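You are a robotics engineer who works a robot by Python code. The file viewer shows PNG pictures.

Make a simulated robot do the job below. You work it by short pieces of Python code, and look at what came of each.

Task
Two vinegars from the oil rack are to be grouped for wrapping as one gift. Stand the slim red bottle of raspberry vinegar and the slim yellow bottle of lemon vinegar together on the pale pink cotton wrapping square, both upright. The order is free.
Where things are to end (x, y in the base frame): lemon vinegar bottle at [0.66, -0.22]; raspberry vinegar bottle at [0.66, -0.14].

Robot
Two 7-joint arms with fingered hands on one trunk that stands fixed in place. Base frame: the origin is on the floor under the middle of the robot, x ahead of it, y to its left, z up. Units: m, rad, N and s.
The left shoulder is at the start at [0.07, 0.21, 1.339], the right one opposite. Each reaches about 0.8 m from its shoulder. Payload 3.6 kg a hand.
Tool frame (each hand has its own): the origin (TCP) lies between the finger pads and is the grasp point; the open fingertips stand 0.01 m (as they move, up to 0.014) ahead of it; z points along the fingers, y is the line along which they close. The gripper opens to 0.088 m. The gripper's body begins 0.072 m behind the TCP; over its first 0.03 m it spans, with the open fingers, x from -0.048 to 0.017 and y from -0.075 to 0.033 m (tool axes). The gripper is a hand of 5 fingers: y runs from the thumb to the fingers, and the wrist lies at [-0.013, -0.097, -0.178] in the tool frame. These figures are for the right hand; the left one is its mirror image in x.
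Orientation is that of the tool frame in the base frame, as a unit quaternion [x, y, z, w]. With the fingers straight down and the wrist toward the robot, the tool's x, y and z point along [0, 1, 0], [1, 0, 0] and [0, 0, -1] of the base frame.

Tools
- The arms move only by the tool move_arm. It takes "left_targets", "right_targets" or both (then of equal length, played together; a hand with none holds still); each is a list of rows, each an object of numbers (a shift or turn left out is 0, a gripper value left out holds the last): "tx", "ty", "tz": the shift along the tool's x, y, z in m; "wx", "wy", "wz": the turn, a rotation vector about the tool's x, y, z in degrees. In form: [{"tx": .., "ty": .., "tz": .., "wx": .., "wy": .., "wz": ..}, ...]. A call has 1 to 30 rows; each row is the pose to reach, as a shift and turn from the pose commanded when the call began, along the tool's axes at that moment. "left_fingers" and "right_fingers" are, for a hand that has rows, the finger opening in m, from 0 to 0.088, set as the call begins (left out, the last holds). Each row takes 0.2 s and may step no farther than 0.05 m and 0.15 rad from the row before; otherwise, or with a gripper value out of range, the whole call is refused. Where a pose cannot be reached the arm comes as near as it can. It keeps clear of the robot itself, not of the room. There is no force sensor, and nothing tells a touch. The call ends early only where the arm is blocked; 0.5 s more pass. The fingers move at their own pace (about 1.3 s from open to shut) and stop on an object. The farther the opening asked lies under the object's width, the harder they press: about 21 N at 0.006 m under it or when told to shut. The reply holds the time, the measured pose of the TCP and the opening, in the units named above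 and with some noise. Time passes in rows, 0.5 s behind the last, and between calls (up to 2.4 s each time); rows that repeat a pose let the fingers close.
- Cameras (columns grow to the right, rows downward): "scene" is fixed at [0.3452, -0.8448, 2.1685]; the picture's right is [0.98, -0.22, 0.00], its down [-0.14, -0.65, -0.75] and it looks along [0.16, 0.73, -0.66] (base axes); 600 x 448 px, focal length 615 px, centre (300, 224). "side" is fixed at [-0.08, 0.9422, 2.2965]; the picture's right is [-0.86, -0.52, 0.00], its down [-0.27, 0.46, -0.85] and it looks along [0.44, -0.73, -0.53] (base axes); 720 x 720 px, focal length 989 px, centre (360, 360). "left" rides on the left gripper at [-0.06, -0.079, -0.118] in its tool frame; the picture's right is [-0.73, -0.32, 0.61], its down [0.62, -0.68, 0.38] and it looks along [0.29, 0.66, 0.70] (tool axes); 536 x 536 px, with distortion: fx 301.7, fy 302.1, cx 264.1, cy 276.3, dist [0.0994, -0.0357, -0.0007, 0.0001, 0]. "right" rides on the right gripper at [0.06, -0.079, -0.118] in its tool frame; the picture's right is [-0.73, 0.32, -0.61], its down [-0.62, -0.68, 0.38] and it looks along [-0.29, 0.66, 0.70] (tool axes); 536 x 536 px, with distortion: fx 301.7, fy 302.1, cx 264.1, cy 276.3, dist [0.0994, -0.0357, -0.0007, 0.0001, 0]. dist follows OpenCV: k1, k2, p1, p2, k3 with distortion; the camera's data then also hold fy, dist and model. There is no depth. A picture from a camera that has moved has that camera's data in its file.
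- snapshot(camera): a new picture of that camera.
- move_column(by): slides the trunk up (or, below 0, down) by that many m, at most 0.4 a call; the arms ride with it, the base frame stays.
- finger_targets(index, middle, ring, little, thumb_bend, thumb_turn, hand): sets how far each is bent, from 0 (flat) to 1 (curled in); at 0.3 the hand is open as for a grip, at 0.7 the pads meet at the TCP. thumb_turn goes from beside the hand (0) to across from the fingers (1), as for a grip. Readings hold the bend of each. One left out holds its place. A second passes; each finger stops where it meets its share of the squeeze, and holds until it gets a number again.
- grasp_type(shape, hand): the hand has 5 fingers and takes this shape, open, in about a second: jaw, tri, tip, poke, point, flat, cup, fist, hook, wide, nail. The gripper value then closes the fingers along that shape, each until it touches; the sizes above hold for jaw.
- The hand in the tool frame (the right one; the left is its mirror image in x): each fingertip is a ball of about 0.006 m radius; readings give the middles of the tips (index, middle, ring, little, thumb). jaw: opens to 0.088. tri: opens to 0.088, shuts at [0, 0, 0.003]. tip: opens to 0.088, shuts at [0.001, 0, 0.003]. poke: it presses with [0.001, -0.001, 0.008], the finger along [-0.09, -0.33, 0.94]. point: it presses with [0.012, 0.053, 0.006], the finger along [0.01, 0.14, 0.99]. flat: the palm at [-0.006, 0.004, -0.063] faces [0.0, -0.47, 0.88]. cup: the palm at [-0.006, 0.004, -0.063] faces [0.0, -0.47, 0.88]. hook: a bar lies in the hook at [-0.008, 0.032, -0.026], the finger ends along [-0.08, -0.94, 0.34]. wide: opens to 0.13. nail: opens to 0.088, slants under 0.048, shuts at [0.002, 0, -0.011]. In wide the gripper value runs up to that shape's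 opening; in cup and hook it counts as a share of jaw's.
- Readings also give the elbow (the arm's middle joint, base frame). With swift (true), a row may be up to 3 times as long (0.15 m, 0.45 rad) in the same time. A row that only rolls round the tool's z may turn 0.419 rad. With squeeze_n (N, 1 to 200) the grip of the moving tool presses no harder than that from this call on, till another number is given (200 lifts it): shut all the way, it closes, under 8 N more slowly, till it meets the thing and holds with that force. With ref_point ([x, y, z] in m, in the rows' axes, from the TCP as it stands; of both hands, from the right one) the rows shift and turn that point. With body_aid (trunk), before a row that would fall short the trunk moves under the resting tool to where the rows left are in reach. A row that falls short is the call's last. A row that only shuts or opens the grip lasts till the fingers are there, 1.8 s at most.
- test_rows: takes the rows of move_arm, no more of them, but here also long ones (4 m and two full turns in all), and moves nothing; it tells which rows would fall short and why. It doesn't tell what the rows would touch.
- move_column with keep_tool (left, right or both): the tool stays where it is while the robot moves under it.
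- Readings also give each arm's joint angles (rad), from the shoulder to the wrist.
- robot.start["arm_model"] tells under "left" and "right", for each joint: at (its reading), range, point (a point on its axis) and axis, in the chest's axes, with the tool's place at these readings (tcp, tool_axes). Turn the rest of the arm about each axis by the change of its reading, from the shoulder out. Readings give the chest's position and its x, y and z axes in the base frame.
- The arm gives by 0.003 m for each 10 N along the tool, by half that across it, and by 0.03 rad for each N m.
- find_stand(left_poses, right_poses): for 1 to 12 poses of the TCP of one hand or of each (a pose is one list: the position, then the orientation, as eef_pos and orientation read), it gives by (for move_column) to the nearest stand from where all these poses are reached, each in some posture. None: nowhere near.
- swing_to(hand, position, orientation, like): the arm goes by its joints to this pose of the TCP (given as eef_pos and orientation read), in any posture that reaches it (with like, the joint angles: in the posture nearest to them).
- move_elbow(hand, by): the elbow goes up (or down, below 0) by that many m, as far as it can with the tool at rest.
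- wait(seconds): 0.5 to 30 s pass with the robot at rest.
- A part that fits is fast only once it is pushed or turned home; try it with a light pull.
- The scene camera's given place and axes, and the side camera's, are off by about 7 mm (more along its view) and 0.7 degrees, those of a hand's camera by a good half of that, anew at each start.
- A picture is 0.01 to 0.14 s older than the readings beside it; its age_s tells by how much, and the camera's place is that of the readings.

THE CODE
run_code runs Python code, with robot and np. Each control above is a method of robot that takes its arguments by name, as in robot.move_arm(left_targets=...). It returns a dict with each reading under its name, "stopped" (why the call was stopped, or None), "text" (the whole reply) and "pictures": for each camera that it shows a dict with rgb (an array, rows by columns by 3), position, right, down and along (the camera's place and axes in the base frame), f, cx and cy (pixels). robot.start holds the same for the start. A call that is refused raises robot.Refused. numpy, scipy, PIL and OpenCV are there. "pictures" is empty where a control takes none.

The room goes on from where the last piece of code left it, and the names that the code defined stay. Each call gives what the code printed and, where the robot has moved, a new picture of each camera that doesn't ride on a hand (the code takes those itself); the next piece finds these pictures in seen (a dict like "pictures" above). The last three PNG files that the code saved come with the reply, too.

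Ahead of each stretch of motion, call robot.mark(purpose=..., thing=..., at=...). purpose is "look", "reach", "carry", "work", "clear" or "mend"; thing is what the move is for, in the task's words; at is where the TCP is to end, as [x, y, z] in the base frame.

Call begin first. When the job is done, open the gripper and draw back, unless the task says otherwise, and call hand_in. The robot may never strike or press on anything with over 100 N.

Request:
begin()

```text
The code runs in /workdir/runs/start0.
t: 0.0
left_eef_pos: [0.4577, 0.1149, 1.497]
left_orientation: [0.707, 0.708, -0.001, -0.001]
left_width: 0.0877
left_shape: jaw
left_bend: [0.3, 0.3, 0.3, 0.3, 0.3, 0.97]
left_fingertips: [[-0.0049, 0.0497, 0.0021], [0.0093, 0.0503, 0.0031], [0.0234, 0.05, 0.0004], [0.0363, 0.0485, -0.016], [0.0002, -0.0498, 0.0009]]
left_joint angles: [2.752, 0.555, -2.014, 1.646, 2.012, -1.41, 0.953]
left_elbow: [0.1869, 0.3475, 1.5899]
right_eef_pos: [0.404, -0.2815, 1.4944]
right_orientation: [0.707, 0.707, 0.0, 0.0]
right_width: 0.0879
right_shape: jaw
right_bend: [0.3, 0.3, 0.3, 0.3, 0.3, 0.97]
right_fingertips: [[0.0042, 0.0486, 0.0013], [-0.0089, 0.0501, 0.0032], [-0.0229, 0.0501, -0.001], [-0.0354, 0.0474, -0.0156], [0.0002, -0.0504, 0.0005]]
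right_joint angles: [0.134, 2.335, 0.524, 1.806, 2.189, -1.319, 0.548]
right_elbow: [0.0662, -0.4216, 1.5645]
trunk travel left (down, up): [-0.875, 0.065]
chest position: [0.0024, -0.001, 1.3404]
chest axes: [[1.0, -0.0002, -0.0017], [0.0002, 1.0, 0.0005], [0.0017, -0.0005, 1.0]]
at 0 s; pictures: scene, side
```

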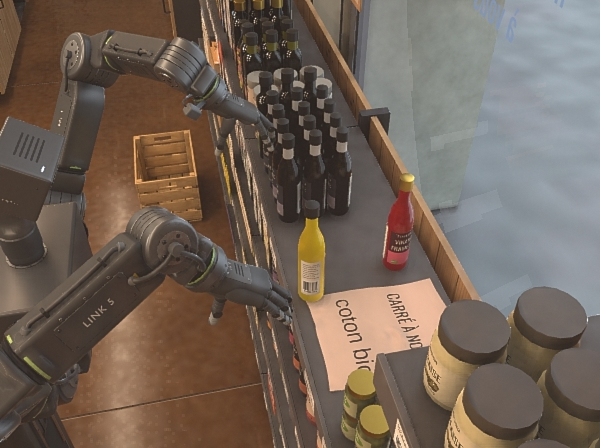

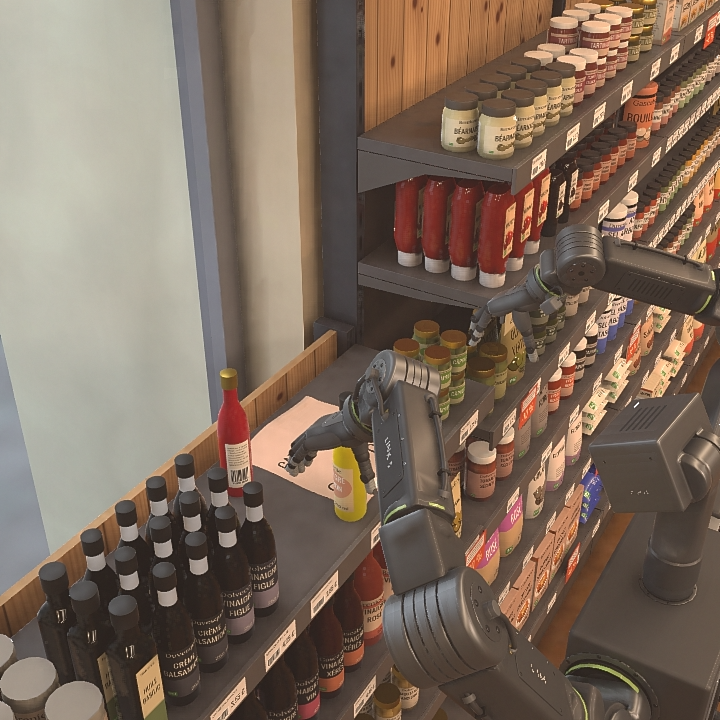

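```python
from PIL import Image
import cv2
print(robot.start.keys())
for k,v in robot.start['pictures'].items():
    print(k,{a:b for a,b in v.items() if a!='rgb'})
print(robot.start['arm_model'])
P=dict(robot.start['pictures'])
for c in ['left','right']:
    r=robot.snapshot(camera=c)
    P[c]=r['pictures'][c]
    print(c,{a:b for a,b in P[c].items() if a!='rgb'})
Image.fromarray(np.hstack([P['left']['rgb'],P['right']['rgb']])).save('hands.png')
Image.fromarray(P['scene']['rgb']).crop((260,140,500,448)).resize((960,1232),Image.LANCZOS).save('sc.png')
Image.fromarray(P['side']['rgb']).crop((180,300,500,560)).resize((1280,1040),Image.LANCZOS).save('sd.png')
```

```text
dict_keys(['stopped', 'text', 't', 'left_eef_pos', 'left_orientation', 'left_width', 'left_shape', 'left_bend', 'left_fingertips', 'left_joint angles', 'left_elbow', 'right_eef_pos', 'right_orientation', 'right_width', 'right_shape', 'right_bend', 'right_fingertips', 'right_joint angles', 'right_elbow', 'trunk travel left (down, up)', 'chest position', 'chest axes', 'pictures', 'arm_model'])
scene {'position': array([ 0.3452, -0.8448,  2.1685]), 'right': array([ 0.9766, -0.2151,  0.    ]), 'down': array([-0.1428, -0.6482, -0.7479]), 'along': array([ 0.1609,  0.7304, -0.6638]), 'f': 615.4, 'cx': 300.0, 'cy': 224.0, 'age_s': 0.034}
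right {'position': array([ 0.3242, -0.2228,  1.6135]), 'right': array([ 0.3221, -0.7272,  0.6062]), 'down': array([-0.6822, -0.6222, -0.3839]), 'along': array([ 0.6564, -0.2899, -0.6966]), 'f': 301.7, 'cx': 264.1, 'cy': 276.3, 'fy': 302.1, 'dist': array([ 0.0994, -0.0357, -0.0007,  0.0001,  0.    ]), 'model': 'radial', 'age_s': 0.036}
left {'position': array([0.3777, 0.056 , 1.6135]), 'right': array([-0.3243, -0.7266, -0.6057]), 'down': array([-0.6804,  0.6241, -0.3842]), 'along': array([ 0.6572,  0.2875, -0.6967]), 'f': 301.7, 'cx': 264.1, 'cy': 276.3, 'fy': 302.1, 'dist': array([ 0.0994, -0.0357, -0.0007,  0.0001,  0.    ]), 'model': 'radial', 'age_s': 0.025}
side {'position': array([-0.08  ,  0.9422,  2.2965]), 'right': array([-0.8565, -0.5162,  0.    ]), 'down': array([-0.2748,  0.4559, -0.8466]), 'along': array([ 0.437 , -0.7251, -0.5323]), 'f': 989.1, 'cx': 360.0, 'cy': 360.0, 'age_s': 0.03}
{'left': {'at': [2.75204, 0.55501, -2.01481, 1.6455, 2.01289, -1.41092, 0.9526], 'range': [[-1.15192, 2.96706], [-0.40143, 2.56563], [-2.56563, 2.56563], [0.03491, 2.51327], [-2.86234, 2.86234], [-1.41372, 1.41372], [-3.00197, 3.00197]], 'point': [[0.0677, 0.1431, 0.0002], [0.0677, 0.211, 0.0001], [0.0973, 0.2595, 0.0725], [0.1832, 0.3505, 0.2495], [0.2452, 0.2891, 0.2933], [0.3546, 0.1298, 0.3367], [0.3878, 0.1298, 0.2929]], 'axis': [[0.0, -1.0, 0.0005], [-0.9257, 0.0002, 0.3783], [-0.3215, -0.5274, -0.7864], [0.7503, 0.3648, -0.5514], [-0.5521, 0.8045, -0.219], [-0.6497, -0.5798, -0.4917], [-0.6038, 0.0006, 0.7972]], 'slides': [False, False, False, False, False, False, False], 'tcp': [0.4519, 0.1171, 0.1591], 'tool_axes': [[0.0002, 1.0, -0.0006], [1.0, -0.0002, 0.0025], [0.0025, -0.0006, -1.0]]}, 'right': {'at': [0.13404, 2.33595, 0.52308, 1.80607, 2.18847, -1.31964, 0.54873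], 'range': [[-1.15192, 2.96706], [-0.40143, 2.56563], [-2.56563, 2.56563], [0.03491, 2.51327], [-2.86234, 2.86234], [-1.41372, 1.41372], [-3.00197, 3.00197]], 'point': [[0.0677, -0.1417, 0.0003], [0.0677, -0.2096, 0.0004], [0.0591, -0.2759, 0.0636], [0.0625, -0.4207, 0.2248], [0.1408, -0.3917, 0.2755], [0.301, -0.2917, 0.3351], [0.3342, -0.2917, 0.2913]], 'axis': [[0.0, -1.0, 0.0005], [-0.9908, -0.0001, -0.1353], [-0.0938, -0.7209, 0.6867], [-0.5795, 0.6003, 0.5511], [0.8091, 0.5048, 0.3009], [0.4152, -0.8534, 0.3153], [0.6039, -0.0006, -0.797]], 'slides': [False, False, False, False, False, False, False], 'tcp': [0.3984, -0.2792, 0.1575], 'tool_axes': [[0.0006, 1.0, -0.0003], [1.0, -0.0006, 0.0027], [0.0027, -0.0003, -1.0]]}}
left {'position': array([0.3777, 0.056 , 1.6135]), 'right': array([-0.3243, -0.7266, -0.6057]), 'down': array([-0.6804,  0.6241, -0.3842]), 'along': array([ 0.6572,  0.2875, -0.6967]), 'f': 301.7, 'cx': 264.1, 'cy': 276.3, 'fy': 302.1, 'dist': array([ 0.0994, -0.0357, -0.0007,  0.0001,  0.    ]), 'model': 'radial', 'age_s': 0.025}
right {'position': array([ 0.3242, -0.2228,  1.6135]), 'right': array([ 0.3221, -0.7272,  0.6062]), 'down': array([-0.6822, -0.6222, -0.3839]), 'along': array([ 0.6564, -0.2899, -0.6966]), 'f': 301.7, 'cx': 264.1, 'cy': 276.3, 'fy': 302.1, 'dist': array([ 0.0994, -0.0357, -0.0007,  0.0001,  0.    ]), 'model': 'radial', 'age_s': 0.036}
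at 0 s; pictures: hands.png, sc.png, sd.png
```

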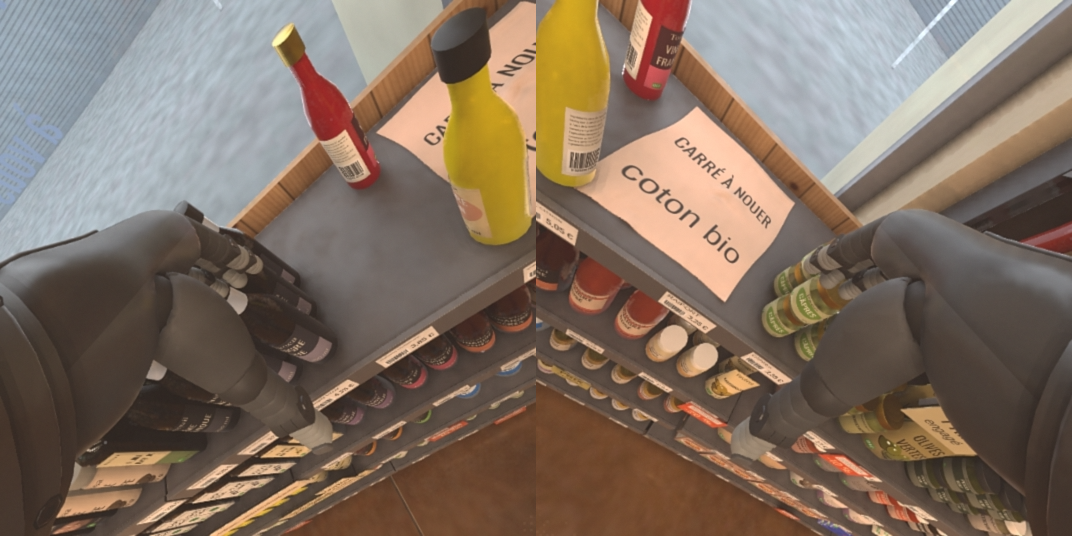

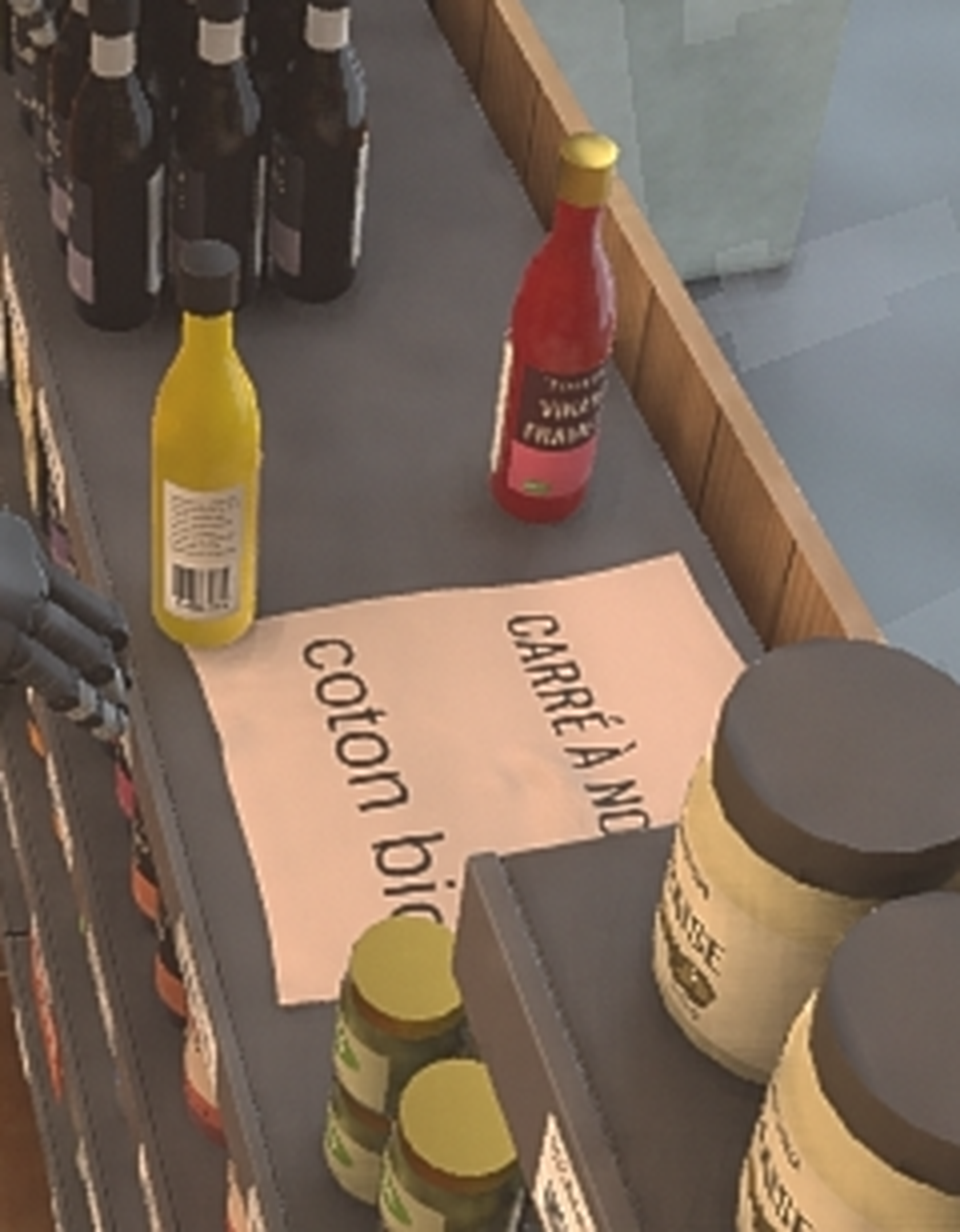

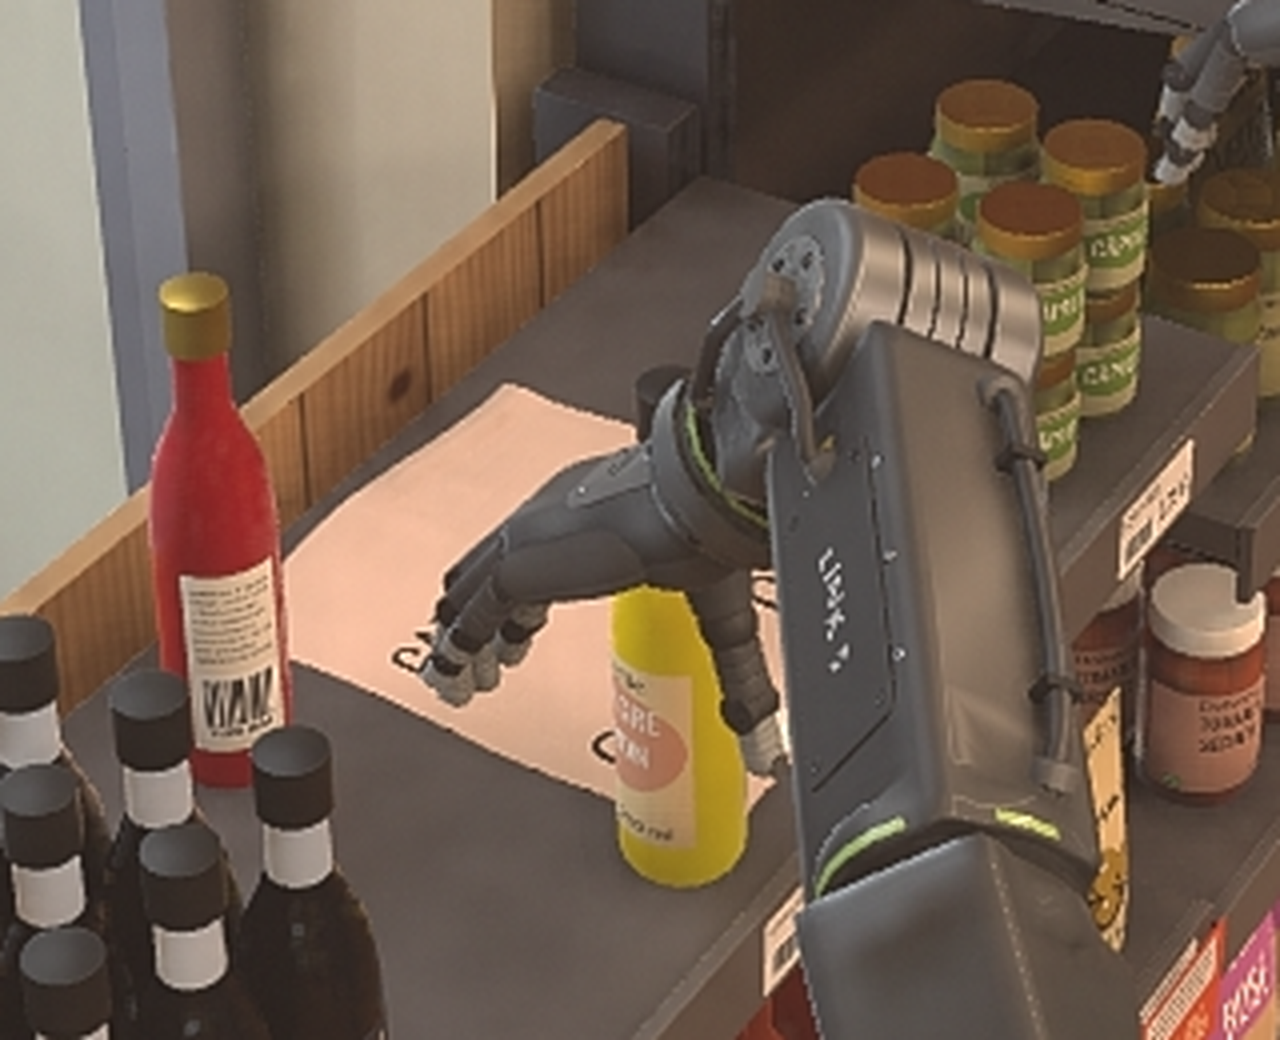

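```python
from scipy.spatial.transform import Rotation as Rot
def ray(p,u,v):
    if 'dist' in p:
        K=np.array([[p['f'],0,p['cx']],[0,p['fy'],p['cy']],[0,0,1.]])
        x,y=cv2.undistortPoints(np.array([[[u,v]]],float),K,np.array(p['dist'],float))[0,0]
    else:
        x,y=(u-p['cx'])/p['f'],(v-p['cy'])/p['f']
    d=x*p['right']+y*p['down']+p['along']
    return np.array(p['position']),d/np.linalg.norm(d)
def proj(p,X):
    X=np.atleast_2d(X)-p['position']
    c=np.stack([X@p['right'],X@p['down'],X@p['along']],1)
    if 'dist' in p:
        K=np.array([[p['f'],0,p['cx']],[0,p['fy'],p['cy']],[0,0,1.]])
        return cv2.projectPoints(c,np.zeros(3),np.zeros(3),K,np.array(p['dist'],float))[0][:,0]
    return c[:,:2]/c[:,2:]*p['f']+[p['cx'],p['cy']]
def tri(obs):
    A=np.zeros((3,3));b=np.zeros(3);rs=[]
    for p,u,v in obs:
        o,d=ray(p,u,v);M=np.eye(3)-np.outer(d,d);A+=M;b+=M@o;rs.append((o,M))
    X=np.linalg.solve(A,b)
    return X,[round(float(np.linalg.norm(M@(X-o))),4) for o,M in rs]
def onz(p,u,v,z):
    o,d=ray(p,u,v);return o+d*(z-o[2])/d[2]
def crop(p,box,s,name):
    Image.fromarray(p['rgb']).crop(box).resize(((box[2]-box[0])*s,(box[3]-box[1])*s),Image.LANCZOS).save(name)
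crop(P['left'],(250,0,536,260),4,'l.png')
crop(P['right'],(0,0,330,360),3,'r.png')
S,D,L,R=P['scene'],P['side'],P['left'],P['right']
print('red top',tri([(S,407.5,177.5),(D,228.75,372.5),(L,285,33)]))
print('yel top',tri([(S,312.5,205),(L,459,28)]))
print('cloth far-left',tri([(S,430,278.2),(L,377,132),(R,697-536,107)]))
print('cloth near-right',tri([(S,330,391),(R,725-536,301)]))
print('cloth far-right',tri([(D,307,395.7),(R,796-536,202)]))
```

```text
red top (array([ 0.72713513, -0.01740367,  1.48831547]), [0.0022, 0.0063, 0.0076])
yel top (array([ 0.54229893, -0.04989962,  1.485578  ]), [0.0003, 0.0003])
cloth far-left (array([ 0.7838972 , -0.07272388,  1.26626427]), [0.0035, 0.0043, 0.0063])
cloth near-right (array([ 0.52127783, -0.28476951,  1.27823392]), [0.0019, 0.0019])
cloth far-right (array([ 0.77844008, -0.29384495,  1.27472066]), [0.0001, 0.0001])
at 0 s; pictures: l.png, r.png
```

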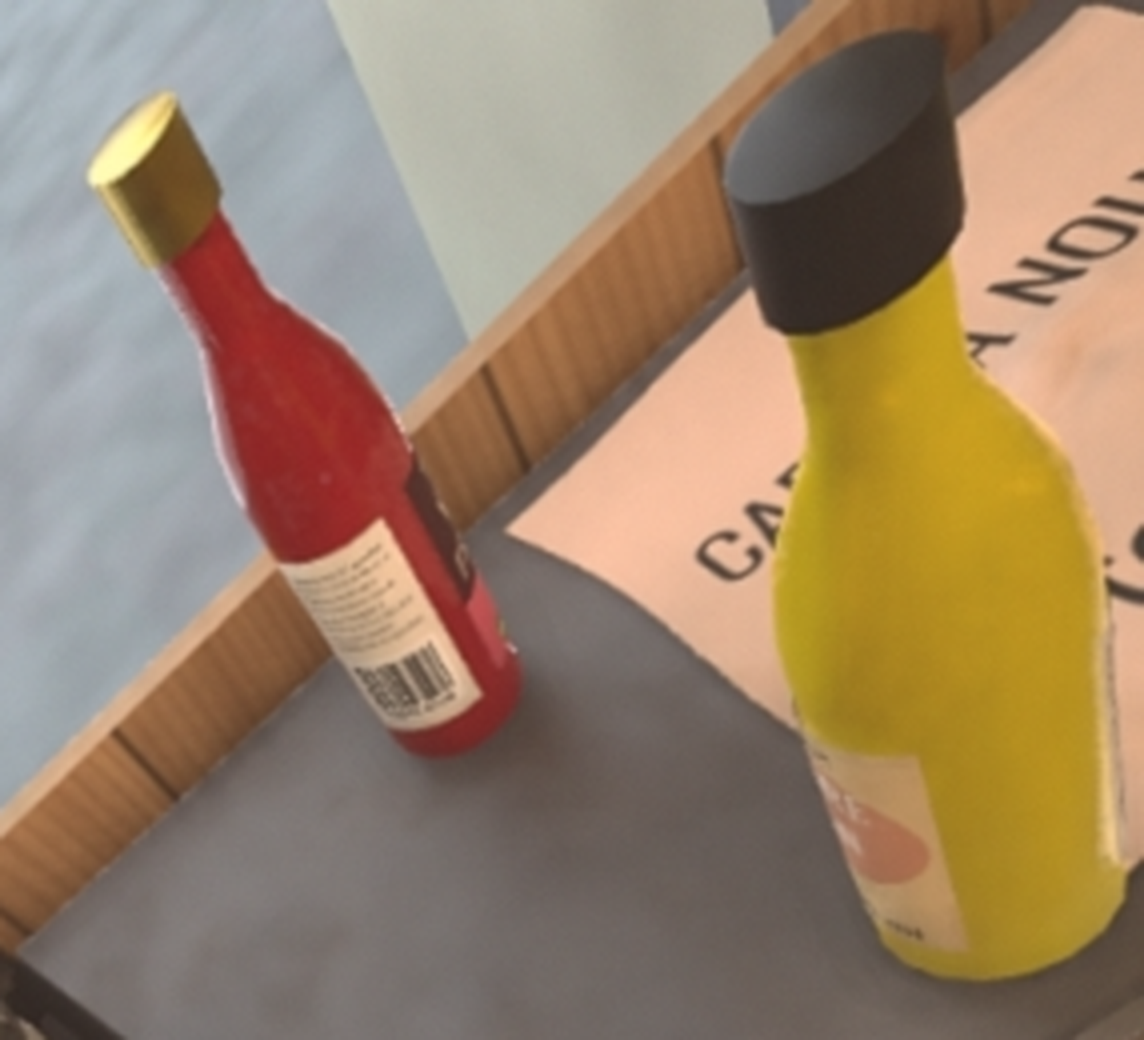

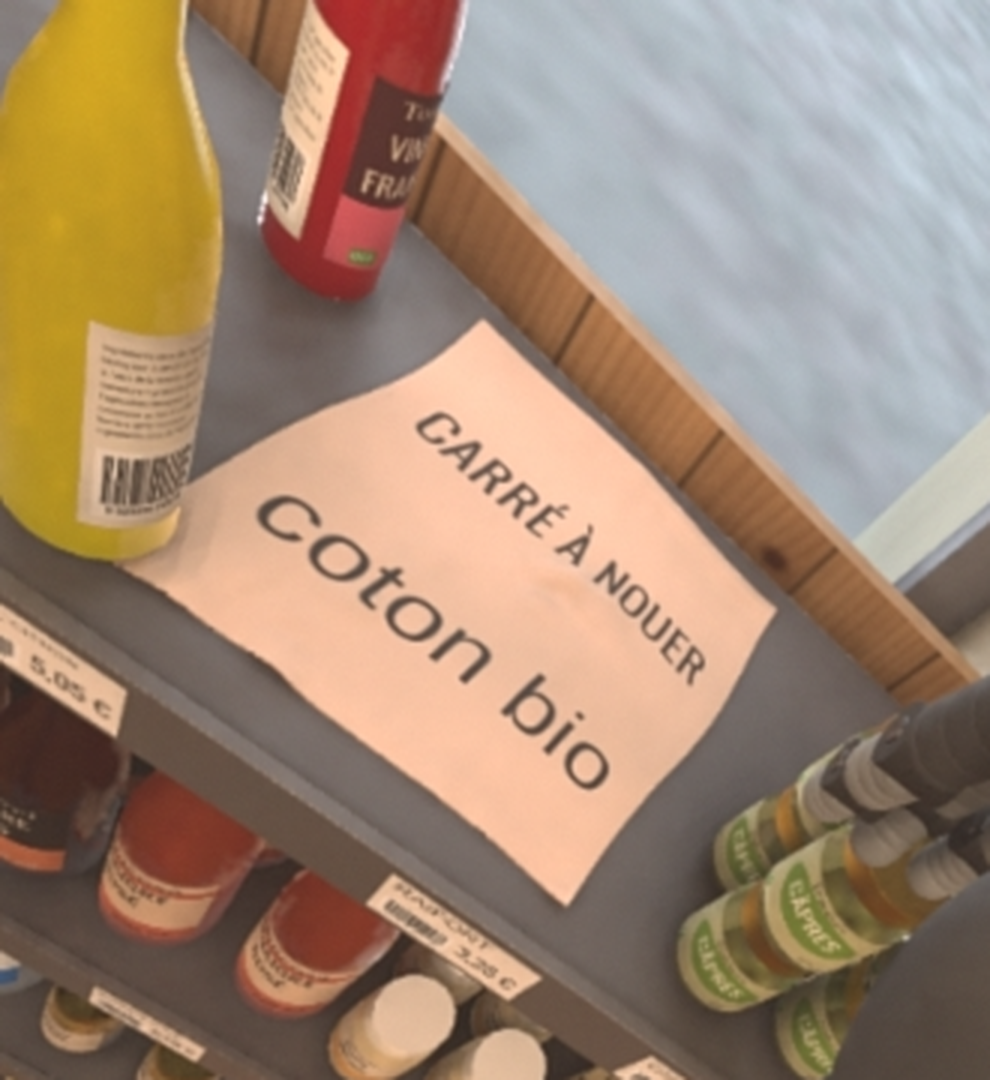

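```python
crop(S,(230,50,400,240),6,'a.png')
crop(D,(20,420,330,720),4,'b.png')
crop(D,(330,130,580,450),4,'c.png')
```

```text
at 0 s; pictures: a.png, b.png, c.png
```

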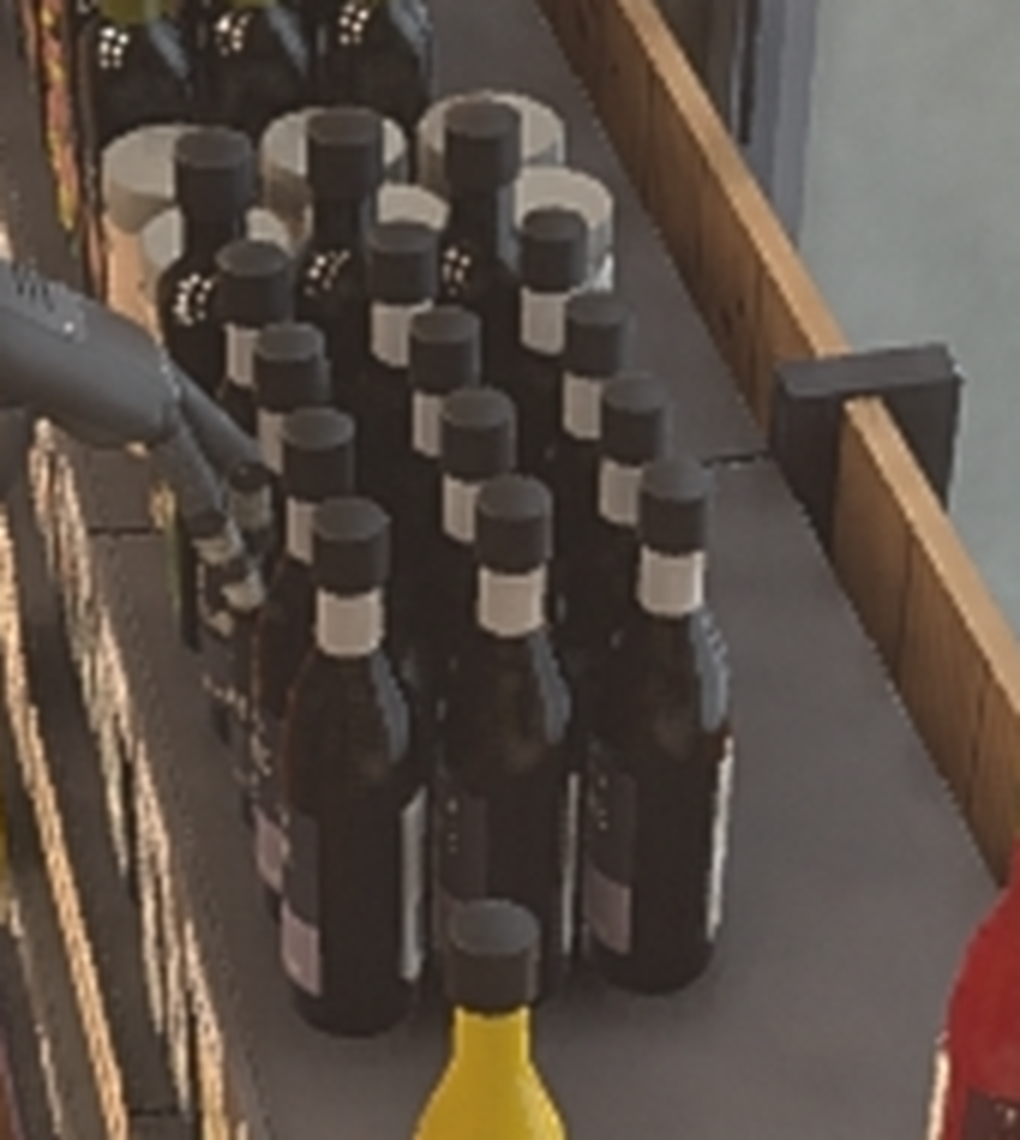

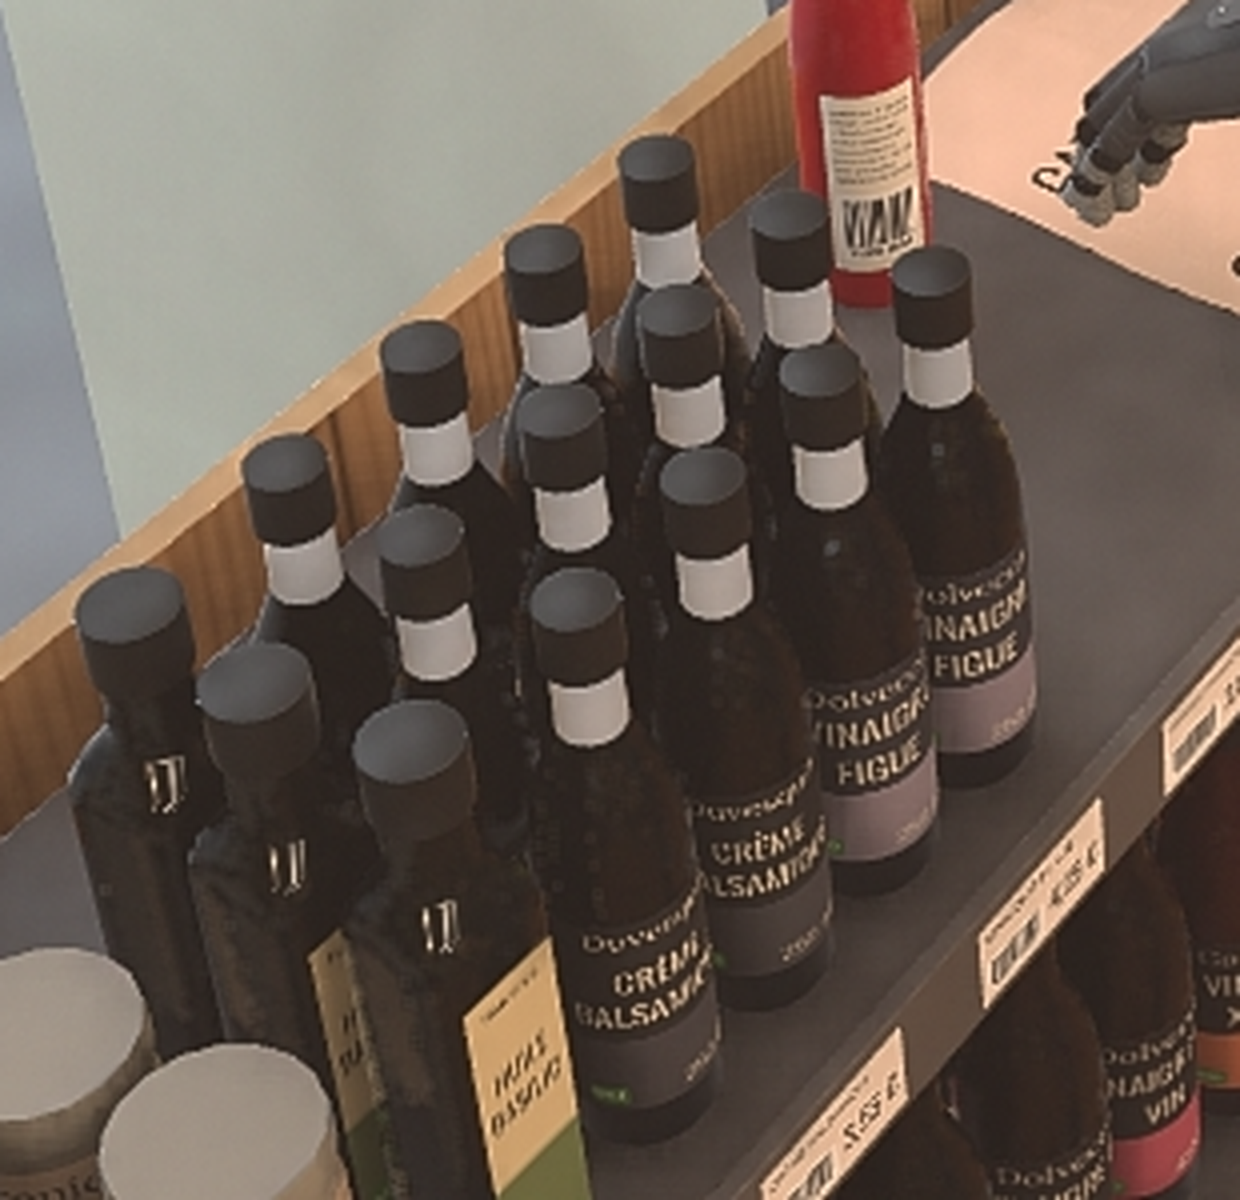

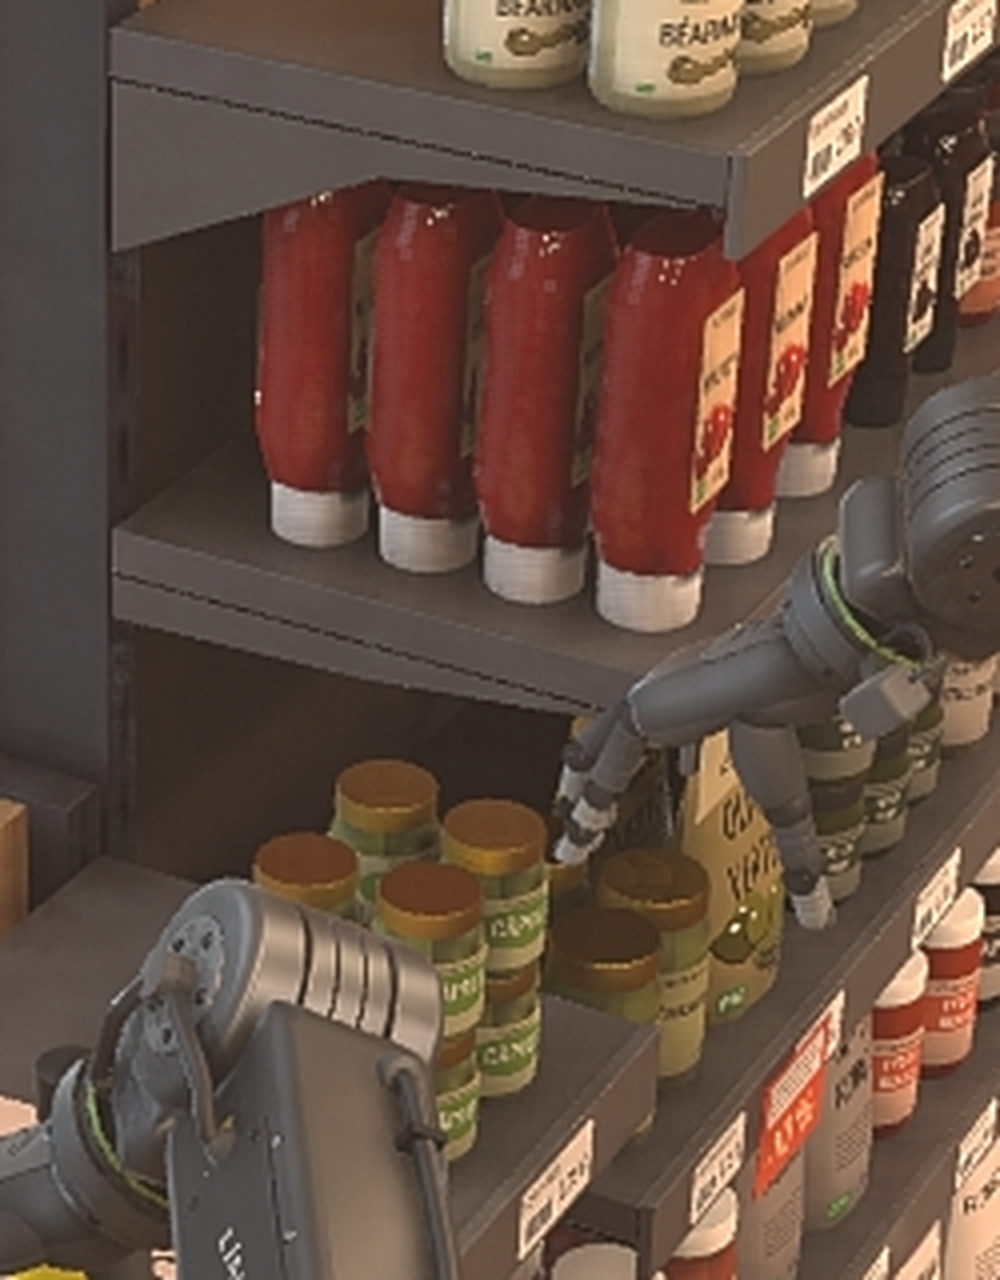

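```python
from scipy.optimize import least_squares
A=lambda u,v:('S',230+u/6,50+v/6)
B=lambda u,v:('D',20+u/4,420+v/4)
C=lambda u,v:('D',330+u/4,130+v/4)
SC=lambda u,v:('S',260+u/4,140+v/4)
SD=lambda u,v:('D',180+u/4,300+v/4)
LL=lambda u,v:('L',250+u/4,v/4)
RR=lambda u,v:('R',u/3,v/3)
pts={
'red':[SC(590,151),SD(195,291),LL(133,138)],
'yel':[A(492,926),LL(838,118)],
'FL':[SC(680,552),LL(507,529),RR(484,320)],
'FR':[SD(508,383),LL(1085,4),RR(777,610)],
'NR':[SC(281,1005),RR(568,906)],
'd11':[A(350,520),B(931,270)],
'd12':[A(513,497),B(788,215)],
'd13':[A(674,478),B(656,157)],
'd21':[A(318,428),B(820,370)],
'd22':[A(477,408),B(678,308)],
'd31':[A(289,343),B(703,474)],
'd41':[A(253,260),B(577,597)],
'd43':[A(555,225),B(286,460)],
'o1':[A(213,148),B(412,738)],
'o3':[A(482,120),B(131,602)],
'cap1':[SC(410,968),C(430,890)],
'cap2':[SC(460,1115),C(493,823)],
'upshelf':[SC(470,857),C(745,155)],
'tipL':[A(240,598),SD(450,690)],
}
cams={'S':S,'D':D,'L':L,'R':R}
def adj(p,x):
    q=dict(p);Rm=Rot.from_rotvec(x[3:]).as_matrix()
    q['position']=p['position']+x[:3]
    for k in['right','down','along']:q[k]=Rm@p[k]
    return q
names=[n for n in pts if n!='tipL']
X0=np.array([tri([(cams[c],u,v) for c,u,v in pts[n]])[0] for n in names])
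sig={'S':(.005,.007),'D':(.005,.007),'L':(.003,.004),'R':(.003,.004)}
def res(x):
    cc={k:adj(cams[k],x[6*i:6*i+6]) for i,k in enumerate('SDLR')}
    X=x[24:].reshape(-1,3);r=[]
    for i,k in enumerate('SDLR'):
        r+=list(x[6*i:6*i+3]/sig[k][0])+list(x[6*i+3:6*i+6]/sig[k][1])
    for n,Xi in zip(names,X):
        for c,u,v in pts[n]:
            r+=list((proj(cc[c],Xi)[0]+0.5*0-[u,v])/0.6)
    g=dict(zip(names,X))
    r+=[(g['FL'][2]-g['NR'][2])/.003,(g['FR'][2]-g['NR'][2])/.003]
    r+=[(g[k][2]-g['d11'][2])/.001 for k in['d12','d13','d21','d22']]
    return np.array(r)
sol=least_squares(res,np.r_[np.zeros(24),X0.ravel()])
print(sol.cost,np.round(sol.x[:24].reshape(4,6),4))
G=dict(zip(names,sol.x[24:].reshape(-1,3)))
for n,x0 in zip(names,X0):print(n,np.round(G[n],4),np.round(x0,4))
CC={k:adj(cams[k],sol.x[6*i:6*i+6]) for i,k in enumerate('SDLR')}
camfix={k:sol.x[6*i:6*i+6] for i,k in enumerate('SDLR')}
```

```text
6.7586263661491035 [[ 0.0061 -0.0005 -0.0019 -0.0068 -0.0019  0.0008]
 [-0.0012  0.0021 -0.001   0.0065 -0.0018 -0.0003]
 [-0.0014 -0.0019  0.0037 -0.0022 -0.0014 -0.004 ]
 [-0.0003  0.0013 -0.0026  0.001   0.0022  0.0005]]
red [ 0.7348 -0.0198  1.4816] [ 0.7273 -0.0165  1.488 ]
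yel [ 0.5476 -0.0576  1.483 ] [ 0.5413 -0.049   1.486 ]
FL [ 0.7896 -0.0757  1.2614] [ 0.7841 -0.0725  1.2665]
FR [ 0.7853 -0.2932  1.2608] [ 0.7827 -0.2927  1.2661]
NR [ 0.5295 -0.2859  1.2614] [ 0.5211 -0.2856  1.2781]
d11 [0.5518 0.1697 1.4725] [0.5453 0.1696 1.4844]
d12 [0.6087 0.1713 1.4724] [0.6015 0.1713 1.4846]
d13 [0.665  0.1703 1.4729] [0.6573 0.1703 1.4851]
d21 [0.5526 0.2269 1.4724] [0.5458 0.2268 1.4848]
d22 [0.6093 0.2269 1.4728] [0.6019 0.2268 1.4853]
d31 [0.5535 0.2831 1.4729] [0.5464 0.2828 1.4855]
d41 [0.5517 0.3429 1.473 ] [0.5444 0.3423 1.4858]
d43 [0.666  0.3435 1.4734] [0.6581 0.3428 1.4859]
o1 [0.5492 0.4141 1.4809] [0.5419 0.4132 1.494 ]
o3 [0.6552 0.4158 1.4805] [0.647  0.4148 1.4931]
cap1 [ 0.554  -0.3612  1.3915] [ 0.5472 -0.3602  1.4053]
cap2 [ 0.5539 -0.4228  1.3929] [ 0.5471 -0.4215  1.4071]
upshelf [ 0.5004 -0.5171  1.6835] [ 0.4951 -0.5167  1.6944]
at 0 s; pictures: none, as the robot has not moved
```

```python
def overlay(p,box,s,bots,extra=()):
    im=np.array(Image.fromarray(p['rgb']).crop(box).resize(((box[2]-box[0])*s,(box[3]-box[1])*s),Image.LANCZOS))
    a=np.linspace(0,2*np.pi,60)
    for (x,y,z0) in bots:
        for h,r in [(0.0,.025),(.06,.026),(.11,.026),(.135,.026),(.198,.0145),(.222,.0145)]:
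            uv=(proj(p,np.c_[x+r*np.cos(a),y+r*np.sin(a),np.full(60,z0+h)])-box[:2])*s
            cv2.polylines(im,[np.round(uv).astype(np.int32)],True,(0,255,255),1,cv2.LINE_AA)
    for X in extra:
        uv=(proj(p,X)[0]-box[:2])*s
        cv2.drawMarker(im,tuple(int(t) for t in uv),(0,255,0),cv2.MARKER_CROSS,12,1)
    return im
bots=[(0.7348,-0.0198,1.26),(0.5476,-0.0576,1.26)]
ex=[[.66,-.22,1.261],[.66,-.14,1.261]]
Image.fromarray(overlay(CC['L'],(250,0,536,260),4,bots,ex)).save('a.png')
Image.fromarray(overlay(CC['R'],(0,0,330,360),3,bots,ex)).save('b.png')
i1=overlay(CC['S'],(280,160,440,360),4,bots,ex);i2=overlay(CC['D'],(200,340,400,540),4,bots,ex)
Image.fromarray(np.hstack([i1,i2])).save('c.png')
print('front edge',onz(CC['R'],130/3,655/3,1.26),onz(CC['R'],600/3,1020/3,1.26))
print('board foot',onz(CC['R'],558/3,360/3,1.26),onz(CC['R'],680/3,485/3,1.26))
```

```text
front edge [ 0.50827397 -0.10942457  1.26      ] [ 0.49580372 -0.32439836  1.26      ]
board foot [ 0.81274155 -0.11105858  1.26      ] [ 0.80939337 -0.20332015  1.26      ]
at 0 s; pictures: a.png, b.png, c.png
```

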